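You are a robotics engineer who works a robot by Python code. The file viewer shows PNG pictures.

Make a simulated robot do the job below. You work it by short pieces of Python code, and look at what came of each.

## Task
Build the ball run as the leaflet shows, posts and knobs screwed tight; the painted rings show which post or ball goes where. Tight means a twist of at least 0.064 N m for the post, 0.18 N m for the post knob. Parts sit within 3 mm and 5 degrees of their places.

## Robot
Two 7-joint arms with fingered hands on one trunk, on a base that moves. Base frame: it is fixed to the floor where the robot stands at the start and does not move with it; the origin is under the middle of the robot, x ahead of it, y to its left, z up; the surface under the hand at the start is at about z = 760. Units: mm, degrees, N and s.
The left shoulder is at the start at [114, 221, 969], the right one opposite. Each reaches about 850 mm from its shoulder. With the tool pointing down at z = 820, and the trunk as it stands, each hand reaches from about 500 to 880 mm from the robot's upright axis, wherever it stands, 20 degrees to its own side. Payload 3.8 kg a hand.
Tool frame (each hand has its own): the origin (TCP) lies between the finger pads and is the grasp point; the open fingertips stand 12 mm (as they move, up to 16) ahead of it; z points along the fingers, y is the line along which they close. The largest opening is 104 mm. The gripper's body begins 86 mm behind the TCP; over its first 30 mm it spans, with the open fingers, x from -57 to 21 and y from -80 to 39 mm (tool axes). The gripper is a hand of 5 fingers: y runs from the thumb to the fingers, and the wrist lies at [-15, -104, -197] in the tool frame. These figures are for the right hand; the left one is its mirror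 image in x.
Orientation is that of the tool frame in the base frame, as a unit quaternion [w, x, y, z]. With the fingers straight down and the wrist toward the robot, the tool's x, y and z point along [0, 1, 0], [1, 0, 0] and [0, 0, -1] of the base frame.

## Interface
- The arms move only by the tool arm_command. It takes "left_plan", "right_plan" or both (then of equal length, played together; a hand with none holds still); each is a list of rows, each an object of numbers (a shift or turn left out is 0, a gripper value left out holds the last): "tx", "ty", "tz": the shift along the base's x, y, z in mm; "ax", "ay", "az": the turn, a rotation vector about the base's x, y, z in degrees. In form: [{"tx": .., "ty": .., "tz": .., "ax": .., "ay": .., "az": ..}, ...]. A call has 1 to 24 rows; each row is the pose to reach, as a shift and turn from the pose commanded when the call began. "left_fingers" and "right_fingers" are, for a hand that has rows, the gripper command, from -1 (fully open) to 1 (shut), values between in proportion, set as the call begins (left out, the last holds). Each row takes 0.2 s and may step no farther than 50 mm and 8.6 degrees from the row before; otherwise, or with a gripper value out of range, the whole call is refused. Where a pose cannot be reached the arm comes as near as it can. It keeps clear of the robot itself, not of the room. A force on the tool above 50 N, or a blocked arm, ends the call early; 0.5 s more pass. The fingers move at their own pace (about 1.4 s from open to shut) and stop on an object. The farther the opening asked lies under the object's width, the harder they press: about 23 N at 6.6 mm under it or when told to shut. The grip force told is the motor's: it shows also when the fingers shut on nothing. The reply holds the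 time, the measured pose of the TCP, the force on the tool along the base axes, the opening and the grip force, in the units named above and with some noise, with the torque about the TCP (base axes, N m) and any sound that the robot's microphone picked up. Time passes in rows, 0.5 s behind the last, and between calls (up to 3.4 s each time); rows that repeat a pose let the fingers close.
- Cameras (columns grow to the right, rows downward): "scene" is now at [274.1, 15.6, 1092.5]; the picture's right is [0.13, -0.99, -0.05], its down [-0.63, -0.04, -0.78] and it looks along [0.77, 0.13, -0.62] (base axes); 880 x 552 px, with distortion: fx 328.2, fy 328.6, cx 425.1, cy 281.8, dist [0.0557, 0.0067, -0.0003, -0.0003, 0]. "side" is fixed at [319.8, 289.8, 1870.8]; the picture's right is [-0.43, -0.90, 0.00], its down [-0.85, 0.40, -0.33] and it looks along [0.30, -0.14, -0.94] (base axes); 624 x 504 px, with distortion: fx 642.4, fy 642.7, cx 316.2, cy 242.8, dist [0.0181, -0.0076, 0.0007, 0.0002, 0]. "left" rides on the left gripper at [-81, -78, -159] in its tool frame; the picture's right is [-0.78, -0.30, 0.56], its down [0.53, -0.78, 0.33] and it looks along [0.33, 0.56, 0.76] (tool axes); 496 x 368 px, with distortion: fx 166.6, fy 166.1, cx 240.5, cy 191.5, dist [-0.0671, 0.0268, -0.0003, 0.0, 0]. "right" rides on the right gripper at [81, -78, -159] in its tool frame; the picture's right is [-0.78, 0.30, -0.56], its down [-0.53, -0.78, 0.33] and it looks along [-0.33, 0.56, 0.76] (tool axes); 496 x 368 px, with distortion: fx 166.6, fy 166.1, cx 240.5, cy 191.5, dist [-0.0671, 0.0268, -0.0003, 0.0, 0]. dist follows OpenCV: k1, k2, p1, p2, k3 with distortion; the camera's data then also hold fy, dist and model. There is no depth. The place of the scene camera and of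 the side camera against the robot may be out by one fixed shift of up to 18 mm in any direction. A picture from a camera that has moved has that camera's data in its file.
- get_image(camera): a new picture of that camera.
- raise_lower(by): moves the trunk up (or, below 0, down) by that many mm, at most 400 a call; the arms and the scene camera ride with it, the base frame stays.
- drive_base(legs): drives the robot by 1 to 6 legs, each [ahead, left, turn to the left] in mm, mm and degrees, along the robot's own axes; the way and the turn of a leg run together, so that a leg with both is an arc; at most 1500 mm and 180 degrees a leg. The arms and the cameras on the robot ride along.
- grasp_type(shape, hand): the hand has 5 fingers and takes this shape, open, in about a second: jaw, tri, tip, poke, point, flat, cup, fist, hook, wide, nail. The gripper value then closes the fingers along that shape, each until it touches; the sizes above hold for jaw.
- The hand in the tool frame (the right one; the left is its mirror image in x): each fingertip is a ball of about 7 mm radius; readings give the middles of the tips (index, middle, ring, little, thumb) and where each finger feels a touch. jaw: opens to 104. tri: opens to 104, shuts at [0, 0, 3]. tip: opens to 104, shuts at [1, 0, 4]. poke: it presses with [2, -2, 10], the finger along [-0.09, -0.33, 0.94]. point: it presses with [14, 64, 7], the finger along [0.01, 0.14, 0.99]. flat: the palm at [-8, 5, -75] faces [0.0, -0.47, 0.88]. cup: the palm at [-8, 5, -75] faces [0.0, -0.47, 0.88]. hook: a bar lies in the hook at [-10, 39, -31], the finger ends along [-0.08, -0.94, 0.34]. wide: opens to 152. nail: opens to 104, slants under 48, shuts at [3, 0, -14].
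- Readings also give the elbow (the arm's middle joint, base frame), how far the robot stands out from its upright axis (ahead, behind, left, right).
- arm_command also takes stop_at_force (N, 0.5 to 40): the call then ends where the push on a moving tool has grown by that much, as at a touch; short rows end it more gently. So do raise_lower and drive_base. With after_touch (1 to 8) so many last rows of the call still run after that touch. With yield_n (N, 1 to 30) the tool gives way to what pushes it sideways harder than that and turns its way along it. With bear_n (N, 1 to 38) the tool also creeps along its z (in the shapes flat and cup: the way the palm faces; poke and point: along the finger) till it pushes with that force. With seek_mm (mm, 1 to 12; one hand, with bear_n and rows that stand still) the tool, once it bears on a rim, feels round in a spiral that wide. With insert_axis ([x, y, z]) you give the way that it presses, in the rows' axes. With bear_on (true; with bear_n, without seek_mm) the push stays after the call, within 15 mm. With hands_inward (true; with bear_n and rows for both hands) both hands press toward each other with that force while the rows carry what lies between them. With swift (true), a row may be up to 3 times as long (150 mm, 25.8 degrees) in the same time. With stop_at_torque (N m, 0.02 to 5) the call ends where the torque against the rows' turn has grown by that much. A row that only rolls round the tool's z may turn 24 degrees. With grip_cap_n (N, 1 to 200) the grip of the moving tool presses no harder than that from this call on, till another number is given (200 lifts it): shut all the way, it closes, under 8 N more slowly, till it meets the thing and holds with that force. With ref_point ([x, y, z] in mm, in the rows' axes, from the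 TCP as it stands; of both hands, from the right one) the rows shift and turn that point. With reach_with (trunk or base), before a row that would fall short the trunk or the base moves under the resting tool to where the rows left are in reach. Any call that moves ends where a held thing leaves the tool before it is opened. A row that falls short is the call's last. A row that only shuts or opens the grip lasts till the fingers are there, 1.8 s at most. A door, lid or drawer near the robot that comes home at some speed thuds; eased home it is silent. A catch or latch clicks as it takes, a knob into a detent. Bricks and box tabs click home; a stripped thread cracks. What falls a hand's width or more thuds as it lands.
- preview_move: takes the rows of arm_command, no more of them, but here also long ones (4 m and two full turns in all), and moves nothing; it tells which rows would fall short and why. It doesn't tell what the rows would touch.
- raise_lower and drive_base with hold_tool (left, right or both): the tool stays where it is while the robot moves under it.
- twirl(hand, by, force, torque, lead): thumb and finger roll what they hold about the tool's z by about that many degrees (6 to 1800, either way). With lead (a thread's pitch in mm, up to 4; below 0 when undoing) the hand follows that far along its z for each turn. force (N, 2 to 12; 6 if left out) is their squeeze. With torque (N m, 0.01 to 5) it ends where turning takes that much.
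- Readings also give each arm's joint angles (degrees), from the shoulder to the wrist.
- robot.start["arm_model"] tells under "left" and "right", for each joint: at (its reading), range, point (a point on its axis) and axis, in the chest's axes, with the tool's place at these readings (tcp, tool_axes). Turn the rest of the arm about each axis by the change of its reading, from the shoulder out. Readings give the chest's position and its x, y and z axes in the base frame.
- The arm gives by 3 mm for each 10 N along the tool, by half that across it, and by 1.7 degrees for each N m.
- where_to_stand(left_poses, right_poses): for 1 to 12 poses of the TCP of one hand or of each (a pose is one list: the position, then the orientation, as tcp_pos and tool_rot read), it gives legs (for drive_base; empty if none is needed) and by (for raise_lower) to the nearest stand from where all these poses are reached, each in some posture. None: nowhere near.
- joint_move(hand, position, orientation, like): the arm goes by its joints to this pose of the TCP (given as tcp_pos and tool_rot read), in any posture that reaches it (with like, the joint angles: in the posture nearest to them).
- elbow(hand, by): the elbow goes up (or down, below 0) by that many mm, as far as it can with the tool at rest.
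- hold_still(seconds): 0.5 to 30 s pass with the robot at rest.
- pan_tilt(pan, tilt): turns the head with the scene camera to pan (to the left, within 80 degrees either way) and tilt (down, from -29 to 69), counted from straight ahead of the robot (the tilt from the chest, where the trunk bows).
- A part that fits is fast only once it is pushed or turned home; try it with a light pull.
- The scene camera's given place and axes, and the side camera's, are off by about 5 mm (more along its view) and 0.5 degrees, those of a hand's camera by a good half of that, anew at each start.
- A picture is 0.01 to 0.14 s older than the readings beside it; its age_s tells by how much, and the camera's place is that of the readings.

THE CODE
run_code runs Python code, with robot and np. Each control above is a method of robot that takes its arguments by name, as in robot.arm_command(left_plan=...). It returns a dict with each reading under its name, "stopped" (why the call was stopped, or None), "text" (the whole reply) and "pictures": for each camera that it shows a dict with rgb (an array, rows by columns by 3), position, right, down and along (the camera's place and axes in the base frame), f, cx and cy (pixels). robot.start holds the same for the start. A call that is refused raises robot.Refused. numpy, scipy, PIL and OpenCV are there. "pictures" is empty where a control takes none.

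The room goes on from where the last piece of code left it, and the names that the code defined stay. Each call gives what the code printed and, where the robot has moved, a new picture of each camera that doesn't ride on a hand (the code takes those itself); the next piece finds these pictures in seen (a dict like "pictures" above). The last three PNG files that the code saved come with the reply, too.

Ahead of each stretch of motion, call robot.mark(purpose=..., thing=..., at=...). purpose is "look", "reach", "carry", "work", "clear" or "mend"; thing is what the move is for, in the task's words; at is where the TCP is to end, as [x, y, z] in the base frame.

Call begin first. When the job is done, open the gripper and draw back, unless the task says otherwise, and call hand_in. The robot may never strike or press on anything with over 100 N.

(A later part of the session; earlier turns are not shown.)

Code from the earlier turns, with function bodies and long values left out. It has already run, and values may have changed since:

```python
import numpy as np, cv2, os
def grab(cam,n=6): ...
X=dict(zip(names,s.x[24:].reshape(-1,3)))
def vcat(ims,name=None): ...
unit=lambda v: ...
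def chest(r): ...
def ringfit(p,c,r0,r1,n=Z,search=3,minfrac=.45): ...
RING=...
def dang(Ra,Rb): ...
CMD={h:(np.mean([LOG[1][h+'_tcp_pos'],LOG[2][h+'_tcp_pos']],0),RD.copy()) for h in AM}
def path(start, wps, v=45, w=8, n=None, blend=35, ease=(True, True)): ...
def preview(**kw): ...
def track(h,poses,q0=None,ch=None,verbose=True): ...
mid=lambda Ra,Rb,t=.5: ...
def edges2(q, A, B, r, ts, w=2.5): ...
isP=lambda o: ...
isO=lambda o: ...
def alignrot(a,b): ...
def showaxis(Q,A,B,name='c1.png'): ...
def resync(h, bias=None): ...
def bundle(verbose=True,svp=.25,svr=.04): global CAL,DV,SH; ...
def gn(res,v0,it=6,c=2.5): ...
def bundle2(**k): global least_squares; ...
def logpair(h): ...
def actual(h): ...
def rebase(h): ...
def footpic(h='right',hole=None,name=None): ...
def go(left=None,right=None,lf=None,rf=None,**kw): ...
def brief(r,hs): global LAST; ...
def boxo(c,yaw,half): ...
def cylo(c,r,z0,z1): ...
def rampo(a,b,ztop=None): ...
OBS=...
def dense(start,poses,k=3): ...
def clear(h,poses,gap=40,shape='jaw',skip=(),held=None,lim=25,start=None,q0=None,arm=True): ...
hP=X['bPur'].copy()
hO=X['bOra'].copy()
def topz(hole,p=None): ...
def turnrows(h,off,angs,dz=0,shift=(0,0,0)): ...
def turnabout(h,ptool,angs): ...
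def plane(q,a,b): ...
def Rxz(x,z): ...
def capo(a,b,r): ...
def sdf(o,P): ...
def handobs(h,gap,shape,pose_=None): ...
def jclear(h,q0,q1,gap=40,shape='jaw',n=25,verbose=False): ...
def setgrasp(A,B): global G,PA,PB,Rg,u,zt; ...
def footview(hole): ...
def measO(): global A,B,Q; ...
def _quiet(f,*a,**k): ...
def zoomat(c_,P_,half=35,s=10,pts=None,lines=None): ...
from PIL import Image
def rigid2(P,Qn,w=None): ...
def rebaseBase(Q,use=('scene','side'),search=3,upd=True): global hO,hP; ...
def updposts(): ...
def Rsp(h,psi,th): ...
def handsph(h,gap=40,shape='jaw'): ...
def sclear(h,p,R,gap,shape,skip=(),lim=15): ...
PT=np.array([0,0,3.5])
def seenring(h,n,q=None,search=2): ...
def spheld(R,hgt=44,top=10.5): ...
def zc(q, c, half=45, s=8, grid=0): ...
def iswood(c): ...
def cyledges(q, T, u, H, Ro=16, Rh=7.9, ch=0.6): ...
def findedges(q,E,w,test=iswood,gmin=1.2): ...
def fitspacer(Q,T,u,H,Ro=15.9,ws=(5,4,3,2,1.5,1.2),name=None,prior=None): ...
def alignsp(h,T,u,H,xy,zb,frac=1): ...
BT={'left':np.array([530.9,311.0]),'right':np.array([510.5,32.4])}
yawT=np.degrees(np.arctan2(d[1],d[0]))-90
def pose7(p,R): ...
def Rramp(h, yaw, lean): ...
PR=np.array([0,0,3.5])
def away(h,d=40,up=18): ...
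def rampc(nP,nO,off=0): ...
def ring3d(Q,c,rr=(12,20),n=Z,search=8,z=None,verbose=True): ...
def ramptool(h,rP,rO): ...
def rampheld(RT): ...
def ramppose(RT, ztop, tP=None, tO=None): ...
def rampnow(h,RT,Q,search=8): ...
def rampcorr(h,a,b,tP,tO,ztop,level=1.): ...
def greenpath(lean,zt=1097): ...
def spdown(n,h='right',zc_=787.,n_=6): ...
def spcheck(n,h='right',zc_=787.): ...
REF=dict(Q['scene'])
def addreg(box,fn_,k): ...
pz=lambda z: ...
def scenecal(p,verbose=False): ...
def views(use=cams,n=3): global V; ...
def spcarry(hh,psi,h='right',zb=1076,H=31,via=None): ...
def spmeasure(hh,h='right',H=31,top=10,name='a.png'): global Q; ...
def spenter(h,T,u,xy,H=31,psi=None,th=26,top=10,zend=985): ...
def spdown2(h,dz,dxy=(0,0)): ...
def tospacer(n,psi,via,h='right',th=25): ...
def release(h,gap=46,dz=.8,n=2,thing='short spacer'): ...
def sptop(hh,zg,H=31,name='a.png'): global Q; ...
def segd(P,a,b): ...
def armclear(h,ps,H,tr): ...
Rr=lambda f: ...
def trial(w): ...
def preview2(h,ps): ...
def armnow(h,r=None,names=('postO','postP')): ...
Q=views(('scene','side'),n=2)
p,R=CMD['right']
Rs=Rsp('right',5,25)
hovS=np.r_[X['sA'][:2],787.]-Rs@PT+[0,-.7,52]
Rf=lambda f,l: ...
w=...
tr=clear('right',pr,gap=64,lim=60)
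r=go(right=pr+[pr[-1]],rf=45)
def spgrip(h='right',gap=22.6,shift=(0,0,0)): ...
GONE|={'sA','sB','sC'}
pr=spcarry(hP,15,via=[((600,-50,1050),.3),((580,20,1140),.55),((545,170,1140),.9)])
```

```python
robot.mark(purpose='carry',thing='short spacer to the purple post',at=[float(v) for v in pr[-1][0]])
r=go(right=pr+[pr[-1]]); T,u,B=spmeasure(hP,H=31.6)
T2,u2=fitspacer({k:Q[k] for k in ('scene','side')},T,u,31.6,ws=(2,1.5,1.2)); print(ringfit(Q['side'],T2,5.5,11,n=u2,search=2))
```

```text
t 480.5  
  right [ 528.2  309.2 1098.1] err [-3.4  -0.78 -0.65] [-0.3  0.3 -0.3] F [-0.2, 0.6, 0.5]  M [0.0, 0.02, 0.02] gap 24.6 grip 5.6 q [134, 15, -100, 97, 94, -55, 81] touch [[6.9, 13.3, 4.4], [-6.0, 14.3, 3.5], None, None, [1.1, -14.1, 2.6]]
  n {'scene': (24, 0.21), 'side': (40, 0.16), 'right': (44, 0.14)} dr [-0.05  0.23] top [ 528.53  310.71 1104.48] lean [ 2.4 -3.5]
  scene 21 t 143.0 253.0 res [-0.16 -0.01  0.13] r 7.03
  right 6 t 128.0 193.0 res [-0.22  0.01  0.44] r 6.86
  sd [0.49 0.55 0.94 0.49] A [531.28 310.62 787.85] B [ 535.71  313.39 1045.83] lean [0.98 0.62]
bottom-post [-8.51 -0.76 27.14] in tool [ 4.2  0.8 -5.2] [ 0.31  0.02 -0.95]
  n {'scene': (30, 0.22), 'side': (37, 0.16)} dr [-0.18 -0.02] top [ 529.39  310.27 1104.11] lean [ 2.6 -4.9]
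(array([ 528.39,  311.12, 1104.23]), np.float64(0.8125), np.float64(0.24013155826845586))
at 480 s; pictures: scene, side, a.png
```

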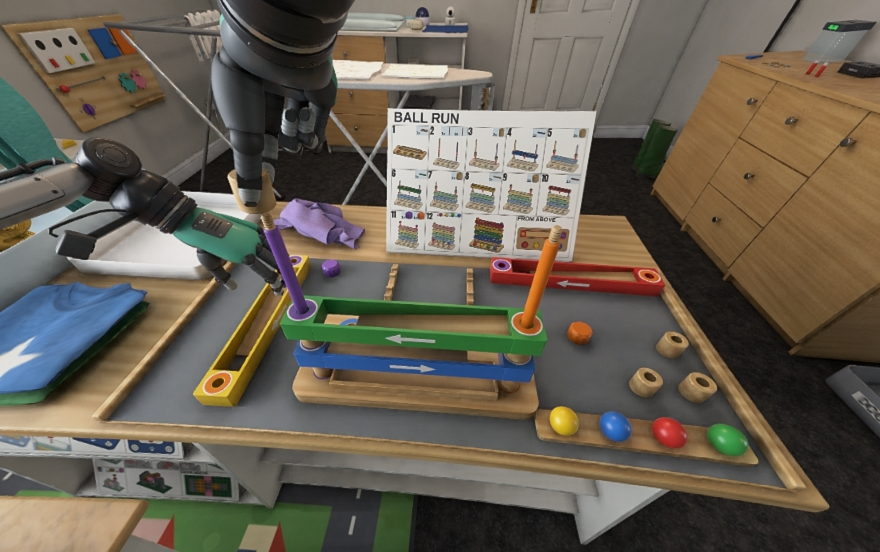

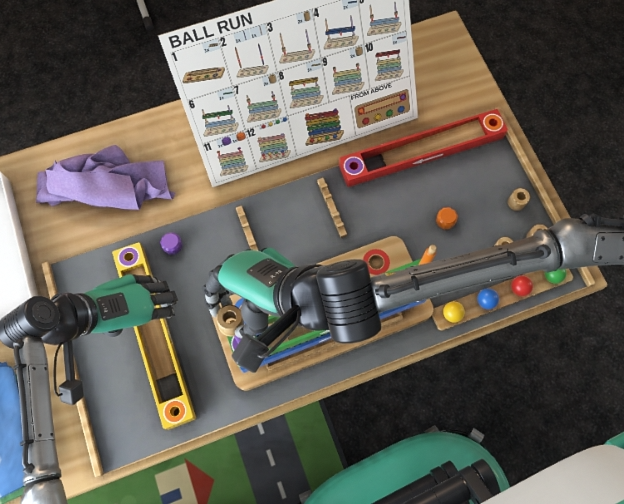

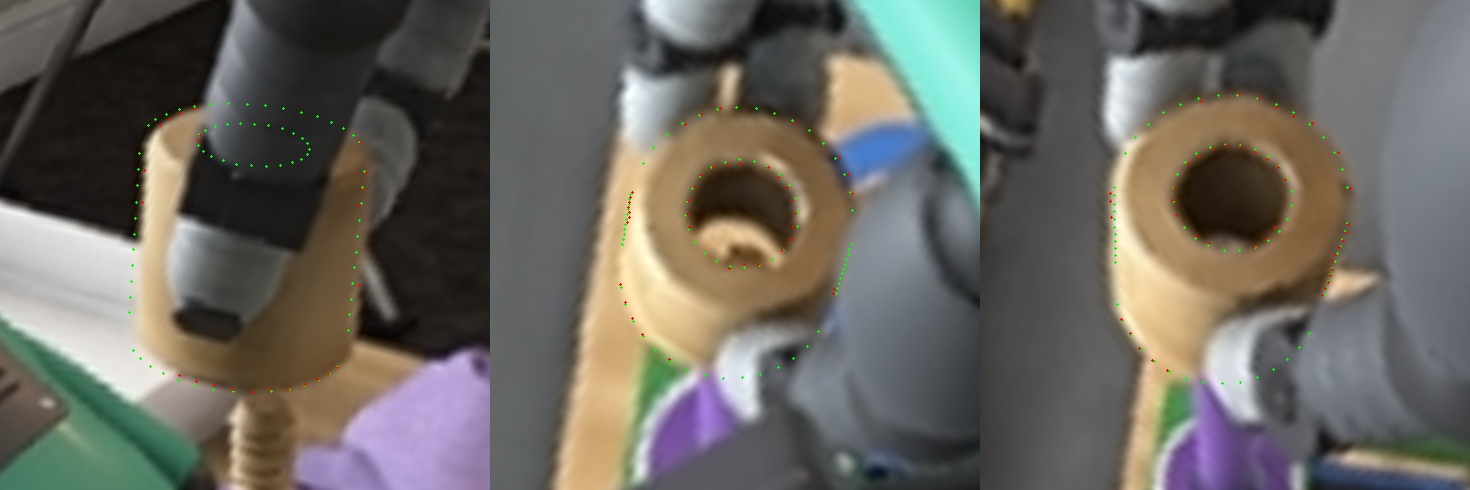

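```python
p_=grab('scene',4); q=scenecal(p_,True); print(q['position']-REF['position'])
def postoff(q,hh,isc,top,z0=170):
    E=[e for e in edges2(q,hh+0,np.r_[top,hh[2]+258],6.8,np.arange(z0,256,5)) if isc(e[4])]
    if not E: return None
    u=unit(np.r_[top,hh[2]+258]-hh); o=[(e[0]-(hh+u*e[3]))@e[1] for e in E]; return round(float(np.median(o)),2),E[0][1].round(2),len(E)
print('P',postoff(q,hP,isP,BT['left']),'O',postoff(q,hO,isO,BT['right']))
for hh in (hP,hO):
    for k,qq in (('scene',q),('side',Q['side'])):
        f=ringfit(qq,np.r_[hh[:2],924.5],12,20,search=2); print(k,None if f is None else f[0].round(2))
for n in ('redP','redO','yelO','sD','sE'):
    f=ringfit(q,X[n],*RING[n],search=2); print(n,None if f is None else (f[0]-X[n]).round(2))
ims=[]; Q['scene']=q
for dx in ([0,0,0],[1,-1,0]):
    T2,u2=fitspacer(Q,T+dx,u,31.6,ws=(3,2.5,2,1.5,1.2),name=ims); print((T2-u2*31.6).round(2))
vcat(ims,'a.png')
```

```text
scenecal 79 [-0.05 -0.25  0.41  0.01  0.02  0.01] 0.85
[-1.19 -0.22  3.75]
P (-0.28, array([-0.5 ,  0.87, -0.  ]), 17) O (0.05, array([0.42, 0.91, 0.  ]), 17)
scene [531.37 310.74 924.5 ]
side None
scene [510.75  32.05 924.5 ]
side None
redP [-0.25  0.33  0.  ]
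redO [-0.1   0.15  0.  ]
yelO [0.19 0.16 0.  ]
sD [ 0.26 -0.26  0.  ]
sE [ 0.1  -0.02  0.  ]
  n {'scene': (28, 0.4), 'side': (43, 0.22), 'right': (42, 0.12)} dr [0.02 0.22] top [ 528.48  310.67 1104.57] lean [ 1.8 -3.6]
[ 527.47  312.68 1073.05]
  n {'scene': (36, 0.23), 'side': (36, 0.12), 'right': (36, 0.2)} dr [-0.05  0.27] top [ 528.5   310.79 1104.59] lean [-1.9 -1.4]
[ 529.54  311.59 1073.02]
at 480 s; pictures: a.png
```

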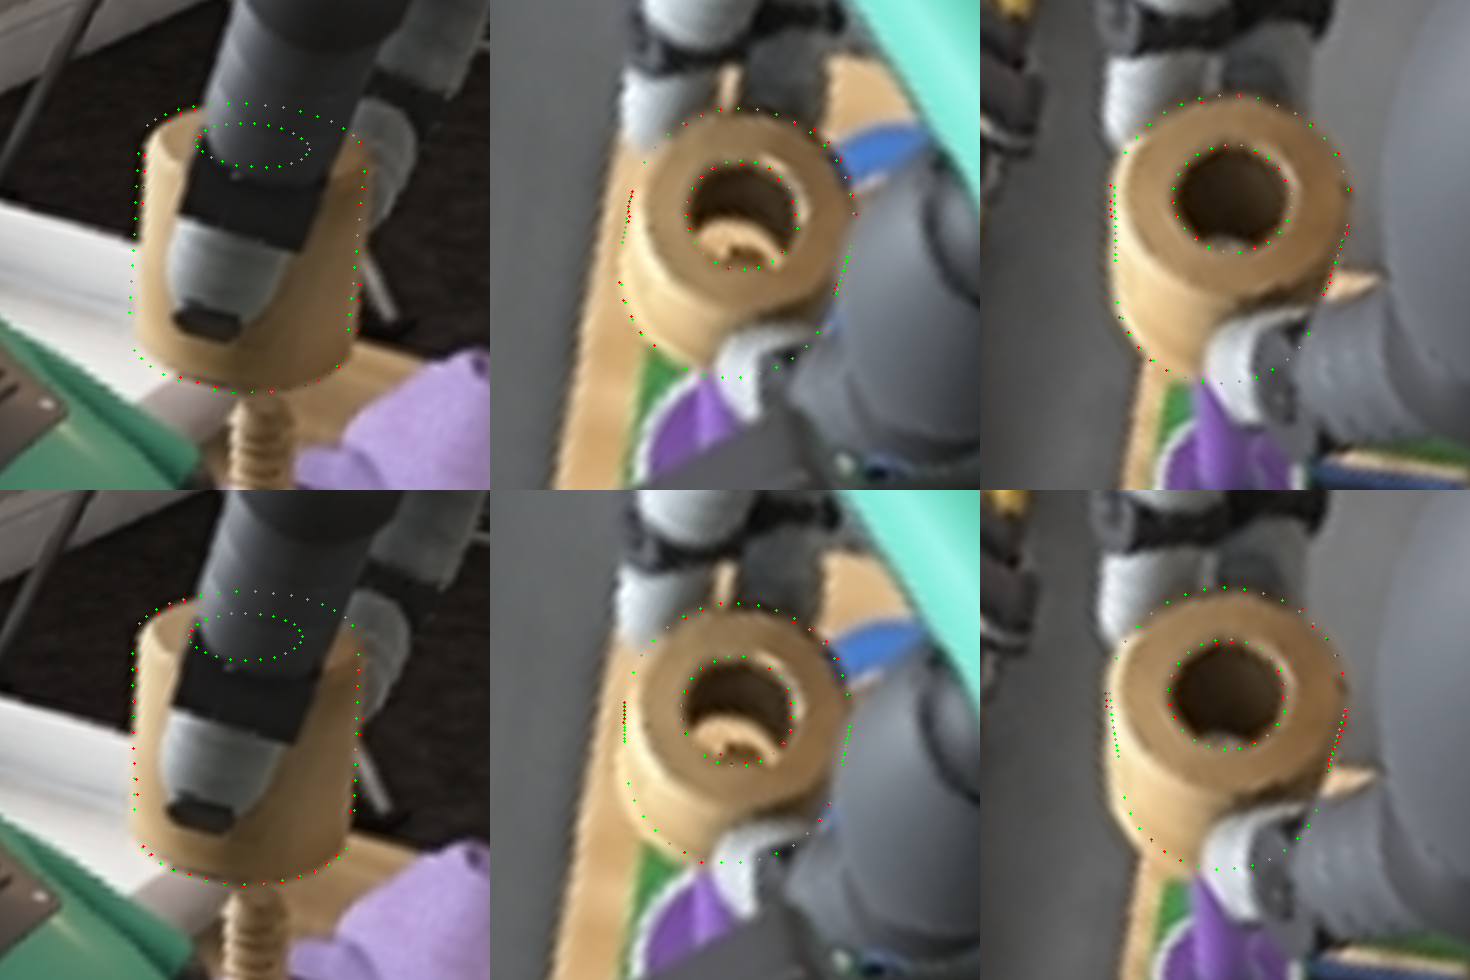

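```python
T=np.array([528.8,310.3,1104.5]); u=unit([np.radians(2.2),np.radians(-3.8),1]); HS=31.6
ps=spenter('right',T,u,(530.8,310.9),H=HS,th=25)
r=go(right=ps,stop_at_force=2.5); armnow('right')
if not r['stopped']:
    T=sptop(hP,1016.6,HS)
    if abs(T[2]-1016.6)<4 and np.linalg.norm(r['right_force'][:2])<2.5:
        r=spdown2('right',T[2]-956.1,(.2,0)); T=sptop(hP,956.,HS); armnow('right')
```

```text
[ 2.24  0.18 -3.8 ] [-3.79 -2.2  -0.  ]
tilt 17.8 -> [ 0.42  0.02 -0.91] pinch [0.7 0.8 4.1]
t 485.2  
  right [ 531.   309.3 1011.9] err [-2.97 -0.43  1.22] [-0.2  0.1 -0.2] F [0.0, -0.2, 0.9]  M [-0.04, 0.0, -0.01] gap 23.5 grip 2.7 q [129, 16, -107, 105, 78, -45, 94] touch [[8.0, 14.2, 3.7], [-5.7, 14.4, 5.0], None, None, [1.3, -14.9, 3.8]]
forearm clearance {'postO': 136, 'postP': 134} elbow [ 376. -126. 1247.] wrist [ 450.  188. 1181.]
  n {'scene': (29, 0.22), 'side': (47, 0.2), 'right': (19, 0.21)} dr [-0.16 -0.11] top [ 530.71  310.43 1017.02] lean [ 0.5 -1.7]
clear right {'postP': (3.3, 0, 22), 'green': (11.5, 3, 4), 's2P': (42.1, 3, 4), 'blue': (73.6, 3, 4)} nS 32 ('ikerr 0.0', [120, 16, -109, 105, 65, -44, 100])
t 488.3  
  right [531.7 309.4 951.3] err [-2.47 -0.33  1.55] [-0.2  0.1 -0.2] F [-0.9, -1.1, 1.4] [-0.32, -0.05, 0.64] M [0.01, 0.02, 0.02] gap 23.6 grip 3.4 q [124, 15, -112, 106, 66, -42, 102] touch [[8.1, 13.7, 4.4], [-5.5, 13.9, 5.3], None, None, [0.7, -15.1, 3.3]]
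  n {'scene': (23, 0.26), 'side': (25, 0.15), 'right': (27, 0.21)} dr [-0.01 -0.05] top [531.42 311.84 955.29] lean [4.6 2.7]
forearm clearance {'postO': 97, 'postP': 101} elbow [ 388. -118. 1223.] wrist [ 451.  189. 1121.]
at 488 s; pictures: scene, side, a.png
```

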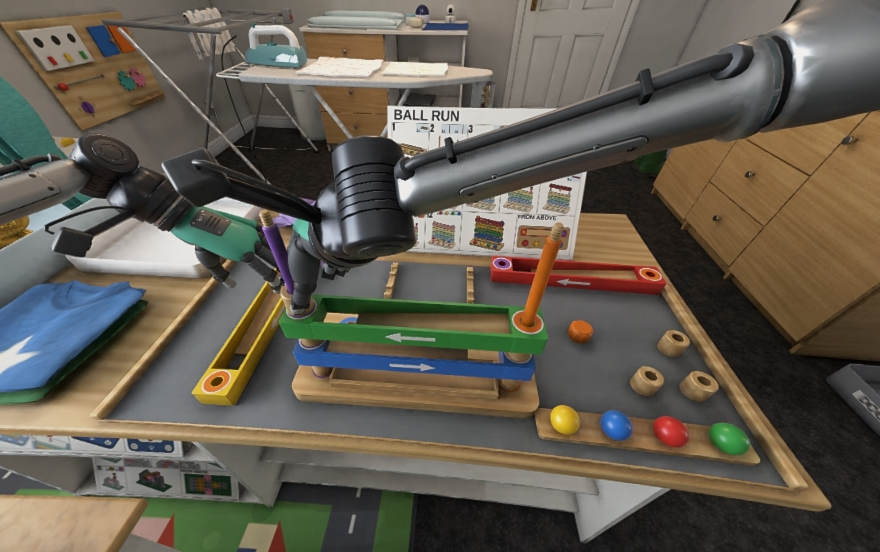

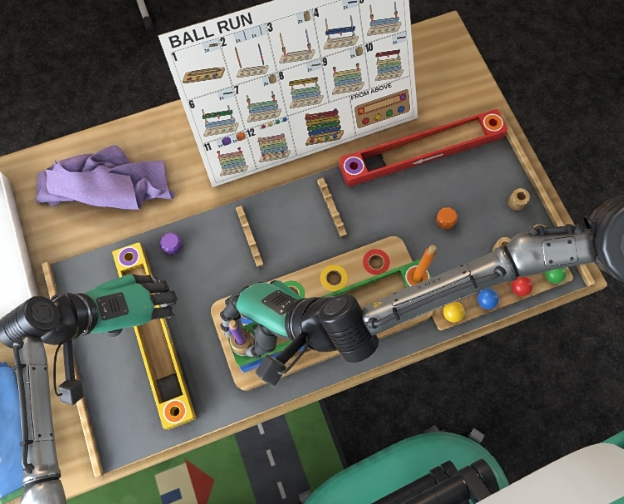

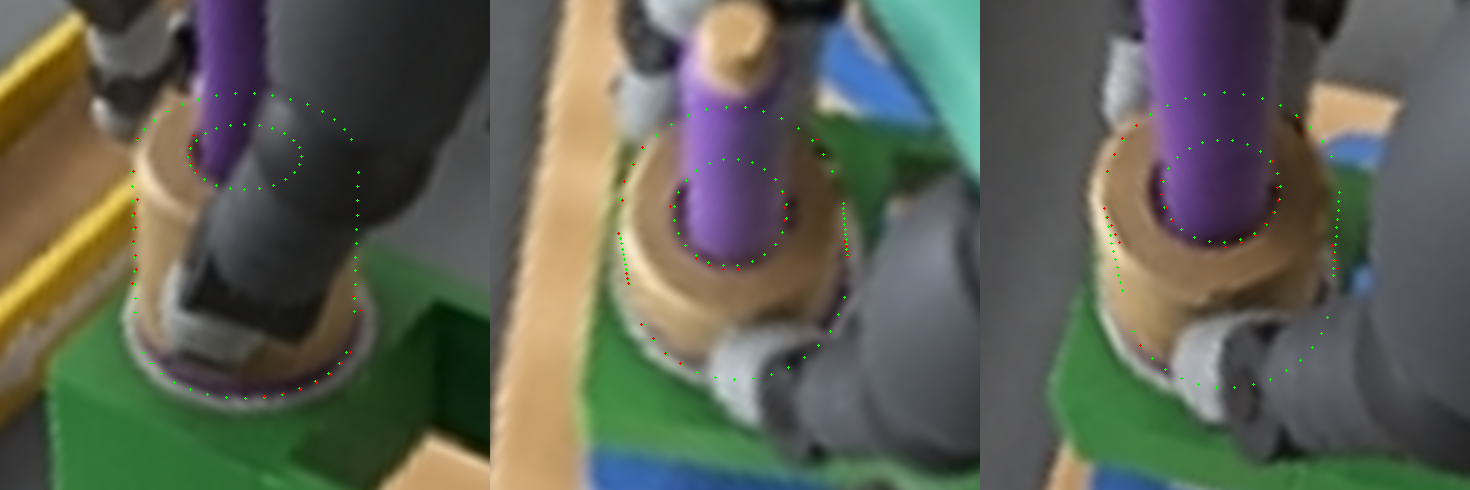

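```python
OBS['s3P']=cylo(hP,16,924.5,956.1)
pr=tospacer('sF',10,[((570,170,1060),.3),((595,20,1085),.55),((590,-160,990),.85)])
tr=track('right',pr,ch=chest(LAST),verbose=False); print(tr[-1][0].round())
pr=tospacer('sD',12,[((565,170,1060),.3),((585,20,1090),.55),((545,-130,990),.85)])
tr=track('right',pr,ch=chest(LAST),verbose=False); print(tr[-1][0].round())
```

```text
clear right {'s3P': (4.5, 0, 22), 'postP': (13.4, 0, 22), 'green': (15.8, 0, 4), 'sF': (22.5, 19, 4), 'sE': (36.5, 19, 22), 'postO': (39.3, 8, 22)} nS 32 ('ikerr 0.0', [95, 82, -103, 86, 127, -41, -19])
PREVIEW ['every row is in reach']
20 {'table': (9.6, 4)}
[  95.   82. -103.   86.  127.  -41.  -19.]
clear right {'s3P': (4.5, 0, 22), 'postP': (13.4, 0, 22), 'green': (15.8, 0, 4), 'sD': (22.5, 18, 4), 'ballR': (29.6, 18, 22), 'postO': (32.6, 8, 22)} nS 32 ('ikerr 0.0', [101, 93, -110, 111, 110, -34, -2])
PREVIEW ['every row is in reach']
19 {'table': (9.6, 4)}
[ 101.   93. -110.  111.  110.  -34.   -2.]
at 488 s; pictures: scene, side
```

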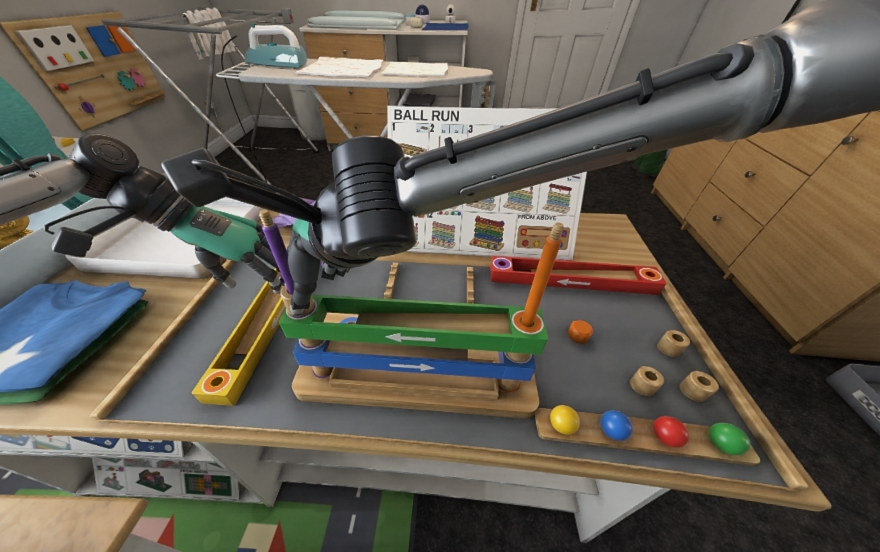

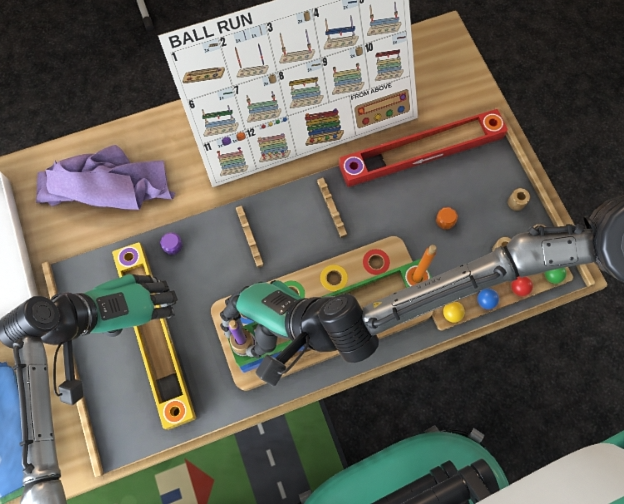

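```python
r=go(right=release('right')+pr[:3],rf=46)
robot.mark(purpose='reach',thing='short spacer',at=[float(v) for v in pr[-1][0]])
r=go(right=pr[3:]+[pr[-1]])
pr=spdown('sD',n_=5); r=go(right=pr+[pr[-1]])
def spcheck(n,h='right',zc_=787.):
    pa,Ra=actual(h); c=seenring(h,n); k=None if c is None else Ra.T@(np.r_[c[:2],zc_]-pa); print(n,'axis in tool',k); return k
k=spcheck('sD')
Image.fromarray(grab('right',2)['rgb'][130:290,150:330]).resize((900,800),Image.BICUBIC).save('c.png')
```

```text
t 491.4  
  right [546.4 247.6 986.6] err [-1.28 -1.28  0.43] [-0.2 -0.  -0. ] F [-0.2, 0.1, 0.5]  M [0.0, 0.0, 0.0] gap 44.7 grip 0.2 q [129, 26, -113, 111, 76, -40, 91] touch 
t 495.8  
  right [ 517.1 -174.5  830. ] err [-2.03 -1.63 -0.17] [-0.2 -0.2  0. ] F [0.6, 0.0, -0.2]  M [-0.01, -0.03, 0.0] gap 44.7 grip 0.1 q [114, 94, -122, 112, 108, -36, -1] touch 
sD seen [-1.45  1.23  0.  ]
d [  1.63   1.69 -39.49] {'table': (9.6, 4)}
t 497.1  
  right [ 520.4 -170.9  789.7] err [-0.37  0.28 -0.98] [-0.2 -0.2 -0.1] F [-0.9, 0.3, -0.2]  M [0.03, 0.01, -0.05] gap 44.7 grip 0.1 q [110, 90, -126, 108, 112, -28, -6] touch 
sD axis in tool [-0.27 -1.77  2.62]
at 497 s; pictures: scene, side, c.png
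```

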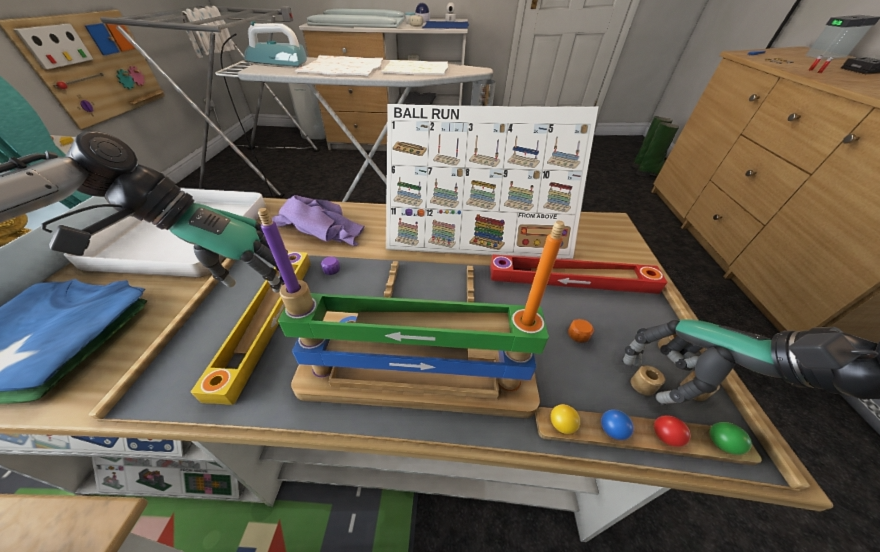

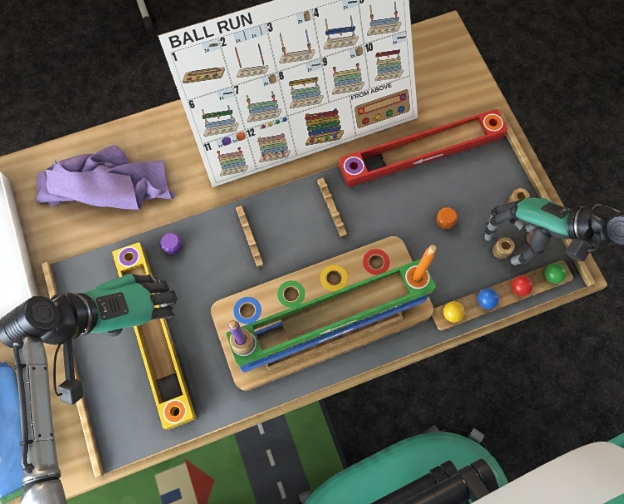

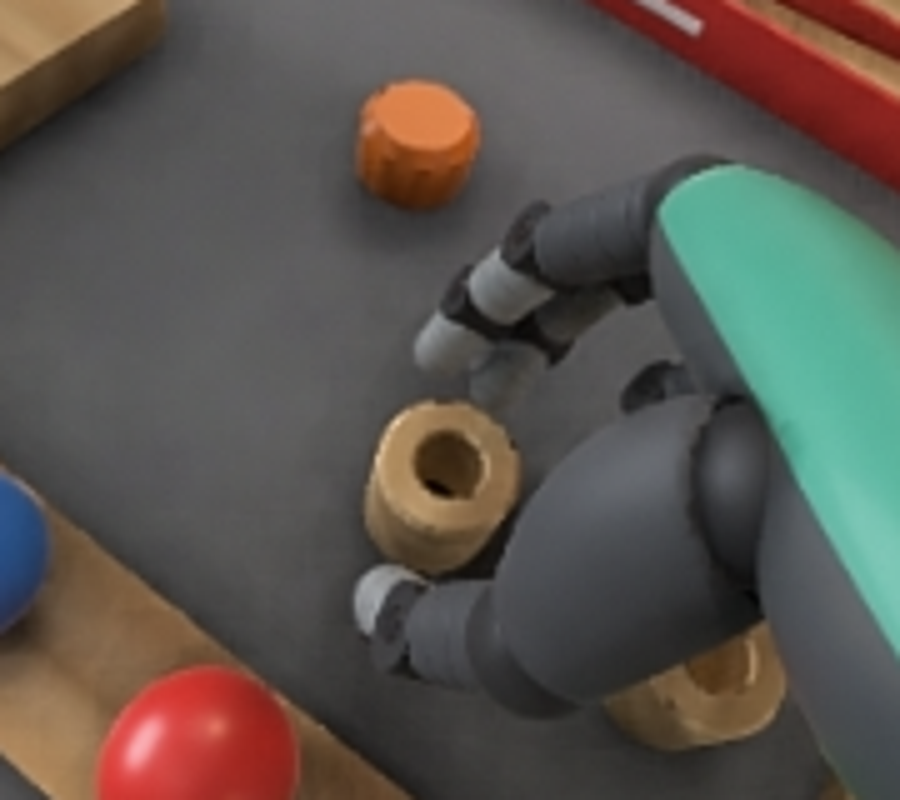

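```python
OBS.pop('sD'); GONE|={'sD'}
ok=spgrip(shift=(-.3,-1.6,0))
pr=spcarry(hO,10)
if ok:
    robot.mark(purpose='carry',thing='short spacer to the orange post',at=[float(v) for v in pr[-1][0]])
    r=go(right=pr+[pr[-1]]); T,u,B=spmeasure(hO,H=HS)
    T2,u2=fitspacer({k:Q[k] for k in ('scene','side')},T,u,HS,ws=(2,1.5,1.2))
```

```text
t 498.2  
  right [ 518.5 -170.8  790.5] err [-0.76  0.98 -0.05] [-0.3 -0.1  0.1] F [0.0, 0.0, 0.1] [-0.1, 0.01, 0.24] M [0.03, 0.0, 0.0] gap 26.7 grip 9.3 q [110, 91, -126, 108, 112, -28, -6] touch [[6.0, 13.6, 2.2], [-9.1, 16.0, 3.4], None, None, [0.9, -13.2, 1.7]]
clear right {'table': (0.0, 0, 33), 'postO': (7.0, 12, 33), 'sF': (22.1, 0, 14), 'sE': (22.9, 0, 13), 'ballR': (25.5, 0, 23), 'ballG': (27.2, 0, 24)} nS 34 ('ikerr 0.0', [125, 68, -87, 124, 96, -67, 59])
PREVIEW ['every row is in reach']
13
t 501.9  
  right [ 507.9   31.1 1097.3] err [-3.04 -0.89 -1.45] [-0.3 -0.1 -0.1] F [0.1, 0.6, 0.4]  M [0.03, -0.04, 0.0] gap 23.7 grip 2.9 q [131, 68, -93, 125, 97, -66, 59] touch [[5.6, 12.1, 1.8], [-8.3, 14.3, 4.2], None, None, [-1.5, -14.9, 2.0]]
  n {'scene': (48, 0.14), 'side': (45, 0.15), 'right': (37, 0.37)} dr [-0.08  0.28] top [ 510.08   29.02 1105.82] lean [ 2.7 -4. ]
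  scene 23 t 138.0 248.0 res [-0.02  0.04  0.2 ] r 6.9
  side 14 t 93.0 238.0 res [-0.29  0.    0.12] r 6.71
  right 6 t 108.0 193.0 res [-0.46 -0.27  0.08] r 6.64
  sd [0.54 0.88 0.76 0.58] A [510.62  33.66 787.83] B [ 510.77   32.15 1045.84] lean [ 0.03 -0.33]
bottom-post [-2.17 -0.91 28.5 ] in tool [-1.1  0.7 -6.2] [ 0.3   0.03 -0.95]
  n {'scene': (50, 0.16), 'side': (46, 0.18)} dr [-0.09  0.48] top [ 509.85   28.98 1105.65] lean [ 2.4 -3.9]
at 502 s; pictures: scene, side, a.png
```

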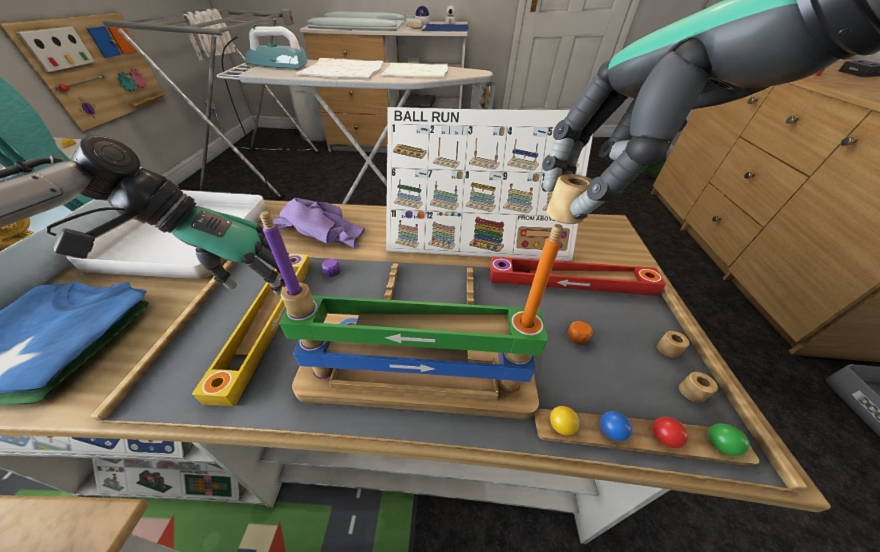

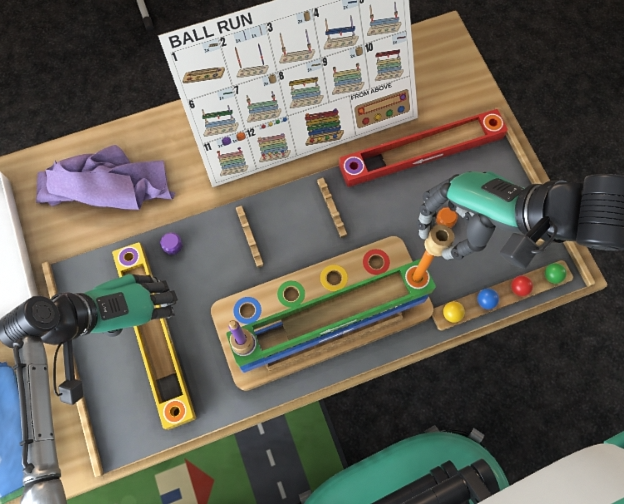

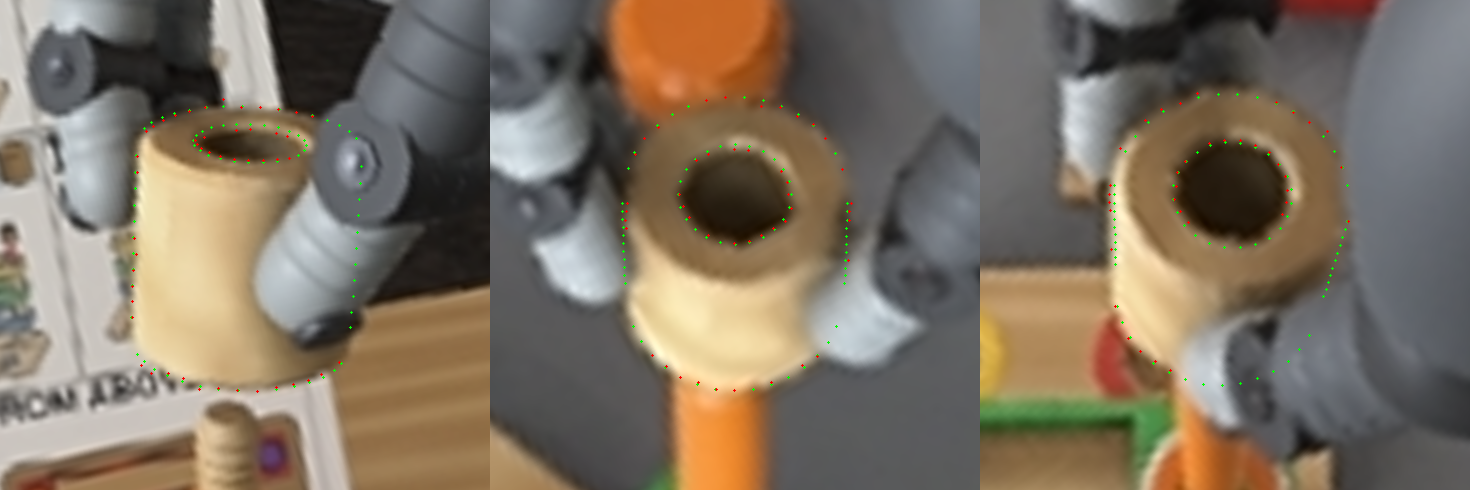

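```python
T=(T+T2)/2; u=unit(u+u2)
ps=spenter('right',T,u,(510.4,32.4),H=HS,th=27.5,top=11)
r=go(right=ps,stop_at_force=2.5)
if not r['stopped']:
    T=sptop(hO,1016.6,HS)
    if abs(T[2]-1016.6)<4 and np.linalg.norm(r['right_force'][:2])<2.5:
        r=spdown2('right',T[2]-956.3,(.2,0)); T=sptop(hO,956.,HS)
```

```text
[ 0.68  3.03 -5.38] [-3.95 -2.57 -0.  ]
tilt 17.7 -> [ 0.46  0.03 -0.89] pinch [-4.4  0.2  4.4]
t 506.6  
  right [ 509.6   33.2 1009.4] err [-2.18 -0.85 -0.36] [-0.3  0.2  0.1] F [-0.5, -0.1, 0.6]  M [-0.03, 0.01, 0.01] gap 22.9 grip 1.8 q [119, 75, -99, 132, 85, -51, 61] touch [[4.2, 11.5, 2.6], [-7.6, 13.8, 3.8], None, None, [0.1, -15.2, 3.0]]
  n {'scene': (36, 0.14), 'side': (34, 0.15), 'right': (37, 0.36)} dr [-0.23  0.  ] top [ 509.71   31.99 1018.33] lean [ 1.3 -4.1]
clear right {'postO': (4.5, 3, 22), 'green': (9.5, 3, 4), 's2O': (39.9, 3, 4), 'blue': (71.5, 3, 4)} nS 32 ('ikerr 0.0', [110, 76, -101, 133, 73, -44, 64])
t 509.9  
  right [509.1  34.7 948.8] err [-2.88  0.65  1.07] [-0.4  0.2  0.1] F [-0.1, 0.2, 1.3] [-0.05, 0.35, 1.71] M [-0.02, -0.02, 0.0] gap 22.9 grip 3.1 q [116, 76, -107, 134, 74, -43, 64] touch [[4.9, 11.9, 1.6], [-7.6, 14.3, 4.3], None, None, [-1.1, -14.7, 2.7]]
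  n {'scene': (38, 0.16), 'side': (29, 0.09), 'right': (33, 0.17)} dr [-0.06  0.19] top [509.36  33.45 956.86] lean [1.5 1.4]
at 510 s; pictures: scene, side, a.png
```

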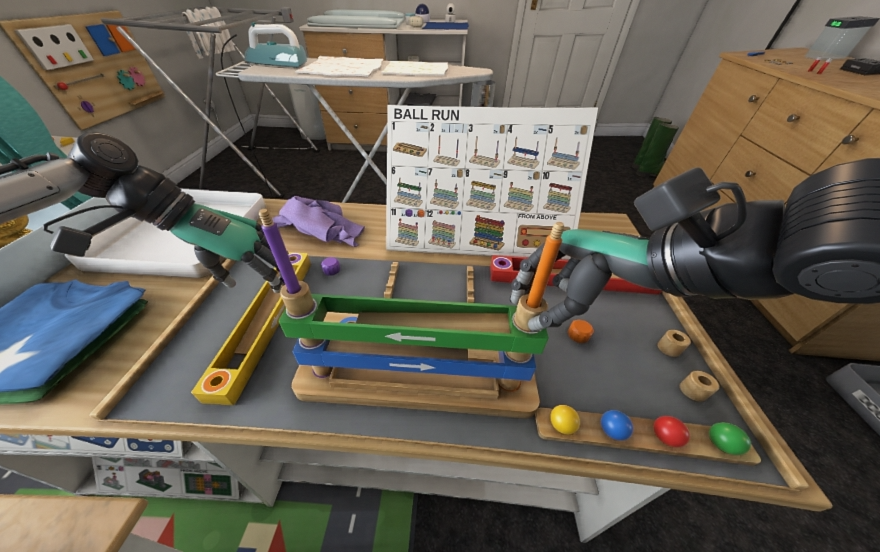

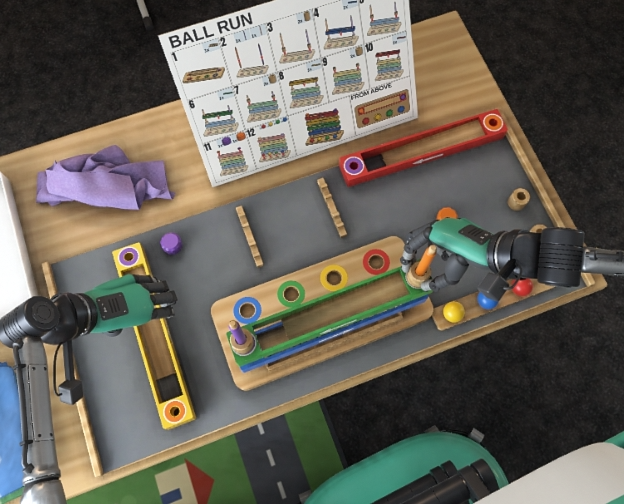

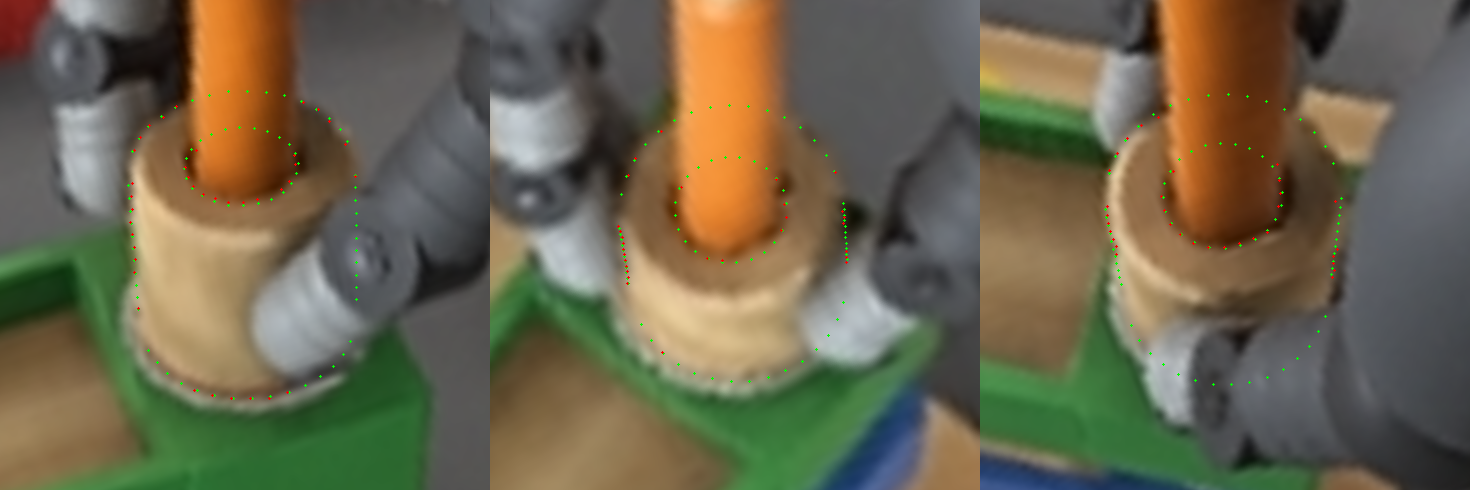

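```python
OBS['s3O']=cylo(hO,16,924.5,956.1)
pr=tospacer('sE',8,[((520,-120,930),.5)])
Q=views(); d_=[]
for n in ('yelO','yelP'):
    for c_ in ('scene','side','left'):
        f=ringfit(Q[c_],X[n],*RING[n],search=2); print(n,c_,None if f is None else ((f[0]-X[n]).round(2),round(f[1],2)))
        if c_=='left' and n=='yelO': dl=f[0]-X[n]
cY=rampc('yelP','yelO',10)+dl
pa,Ra=actual('left'); p,R=CMD['left']; tgt=np.r_[cY[:2],780.5]-R@PR; d=tgt-pa; print(d,dang(Ra,R),sclear('left',tgt,R,62,'jaw',['lhand'],lim=25))
pl=path(CMD['left'],[(p+d*[1,1,.45],R),(p+d,R,1.6)],v=16,n=6,blend=10)
```

```text
clear right {'s3O': (5.3, 0, 22), 'green': (13.2, 0, 4), 'postO': (14.2, 0, 22), 'sE': (22.5, 10, 4), 'ballG': (29.6, 10, 22), 'sF': (30.5, 10, 4), 's2O': (44.0, 0, 4)} nS 32 ('ikerr 0.0', [103, 97, -111, 104, 118, -38, -12])
PREVIEW ['every row is in reach']
11 {'sF': (9.3, 5), 'table': (9.6, 4)}
yelO scene (array([-0.04,  0.1 ,  0.  ]), np.float64(1.0))
yelO side (array([0.02, 0.16, 0.  ]), np.float64(1.0))
yelO left (array([ 1.78, -0.58,  0.  ]), np.float64(1.0))
yelP scene (array([-0.13, -0.39,  0.  ]), np.float64(0.6))
yelP side (array([0.17, 0.11, 0.  ]), np.float64(1.0))
yelP left None
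[  2.64   0.18 -65.8 ] [ 0.02 -0.03 -0.07] {'table': (5.9, 0), 'yellow': (6.1, 22)}
at 510 s; pictures: scene, side
```

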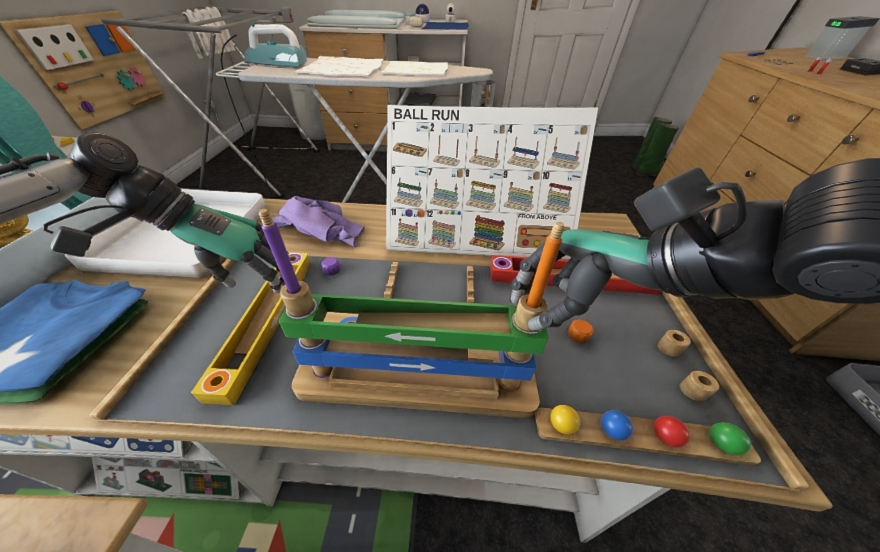

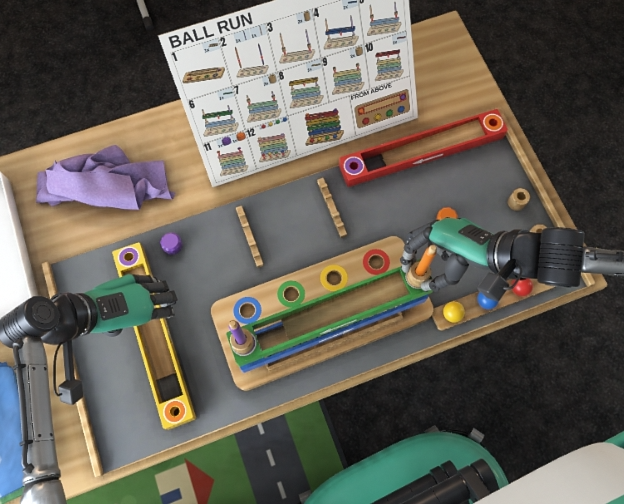

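```python
rel=release('right',dz=0)
robot.mark(purpose='reach',thing='yellow ramp',at=[float(v) for v in tgt])
prr=rel+pr+[pr[-1]]
r=go(right=prr,left=[CMD['left']]*(len(prr)-len(pl)-1)+pl,rf=46)
Q=views(); pa,Ra=actual('left'); f=ringfit(Q['left'],X['yelO'],*RING['yelO'],search=3); k=Ra.T@(f[0]-pa); print(pa,'O in tool',k,'height over tips',795.8-(pa+Ra@PR)[2])
if abs(k[1])<3.5:
    r=go(left=[CMD['left']]*4,lf=38)
    Q=views(); GONE|={'yelP','yelO'}
    rP=ring3d(Q,X['yelP'],z=795.8); rO=ring3d(Q,X['yelO']+[0,-4,0],z=795.8); print(np.linalg.norm(rP-rO))
    RT=ramptool('left',rP,rO); print(RT)
```

```text
t 514.7  
  left [655.3 444.7 785.6] err [ 0.74 -0.1   4.93] [ 0.1  0.1 -0.1] F [0.1, 0.9, 0.2]  M [-0.02, 0.03, 0.0] gap 68.5 grip 0.0 q [79, 47, -78, 56, 119, -73, -99] touch 
  right [ 510.  -240.9  831.2] err [-3.59 -0.25  1.03] [-0.1  0.3 -0.3] F [0.2, 0.0, -0.4]  M [0.01, -0.02, 0.01] gap 44.6 grip 0.1 q [110, 98, -116, 105, 116, -39, -11] touch 
[654.5  443.57 784.32] O in tool [-145.72   -0.56  -32.06] height over tips 14.941244586947164
t 516.6  
  left [656.1 443.1 784.6] err [ 1.54 -1.7   3.93] [-0.   0.1 -0.1] F [-0.6, 0.0, 0.5] [0.03, -0.05, 0.16] M [0.0, -0.01, -0.01] gap 42.0 grip 12.7 q [79, 47, -78, 55, 119, -73, -99] touch [[-5.8, 23.4, 3.8], [10.9, 23.0, 3.7], [26.8, 23.2, -0.2], [42.2, 23.1, -6.9], [0.2, -26.5, 2.9]]
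   ring [782.79 435.51 795.81] [('scene', np.float64(0.58), 0.88), ('side', np.float64(1.0), 0.87), ('right', np.float64(0.98), 1.53)]
   ring [505.19 455.11 795.8 ] [('scene', np.float64(1.0), 0.37), ('side', np.float64(1.0), 0.42), ('left', np.float64(1.0), 0.8)]
278.2920390723434
(array([128.82,  -2.91,   6.06]), array([-146.73,    0.37,  -32.78]), array([ 0.14, -0.  , -0.99]))
at 517 s; pictures: scene, side
```

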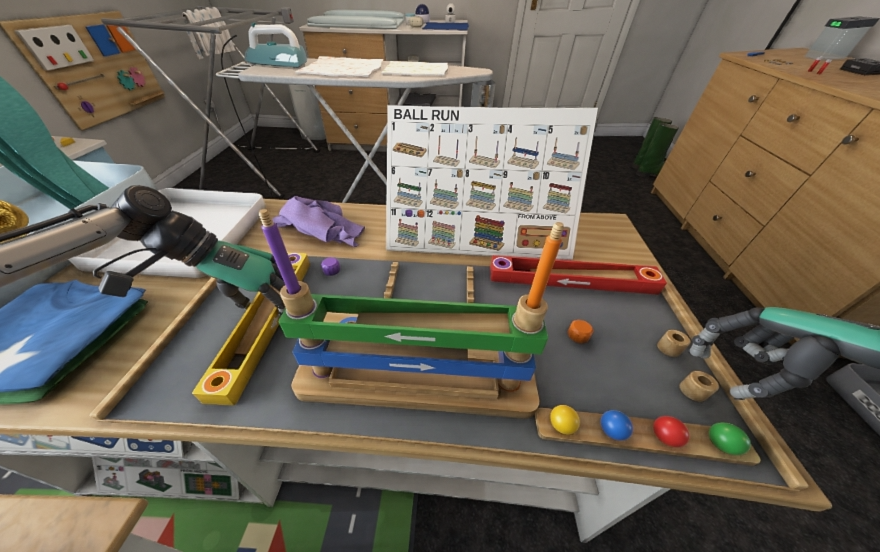

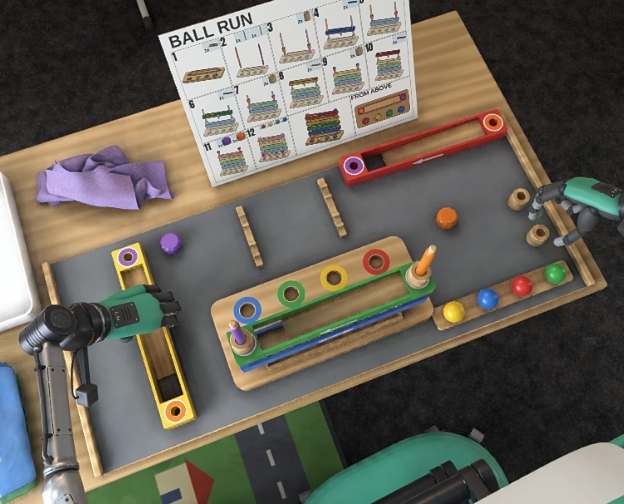

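```python
OBS.pop('yellow',None); OBS.pop('lhand',None); OBS['rhand']=handobs('right',45,'tri')
e,Re=ramppose(RT,1109); p,R=CMD['left']; e=e-[.5,-2,2.5]; H=rampheld(RT)
w=[(p+[0,0,55],R,1.6),(np.array([635,470,1000.]),mid(R,Re,.12)),(np.array([595,425,1125.]),mid(R,Re,.42)),(e+[12,70,32],mid(R,Re,.92)),(e+[0,5,15],Re,1.3),(e,Re,2.5)]
pl=path(CMD['left'],w,v=42,w=7,blend=45); print(len(pl),e)
tr=clear('left',pl,gap=46,held=H,lim=60); print([t_[0].round().astype(int).tolist() for t_ in tr[::3]])
print([round(float(min((sdf(OBS[k],H[:,:3]@R_.T+p_)-19).min() for k in ('postP','postO')))) for p_,R_ in pl]); print(armclear('left',pl,H,tr))
preview(left=pl)
```

```text
21 [ 522.67  184.35 1094.52]
clear left {'table': (-2.5, 0, 59), 'postO': (10.6, 20, 32), 'postP': (10.9, 20, 58), 'kP': (30.3, 0, 58), 'base': (58.2, 0, 1)} nS 60 ('ikerr 0.0', [123, 32, -83, 113, 78, -97, 71])
[[80, 47, -77, 56, 118, -74, -98], [87, 54, -74, 66, 117, -79, -86], [97, 60, -71, 75, 116, -84, -68], [107, 64, -69, 90, 108, -82, -34], [113, 62, -71, 106, 95, -81, 4], [119, 51, -76, 114, 83, -90, 41], [123, 34, -81, 112, 79, -98, 68]]
[108, 108, 108, 109, 110, 111, 102, 79, 57, 50, 48, 42, 42, 42, 42, 42, 42, 35, 27, 17, 11]
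[160, 160, 160, 160, 158, 151, 150, 156, 157, 158, 158, 159, 160, 160, 160, 159, 157, 155, 152, 153, 155]
PREVIEW ['every row is in reach']
at 517 s; pictures: scene, side
```

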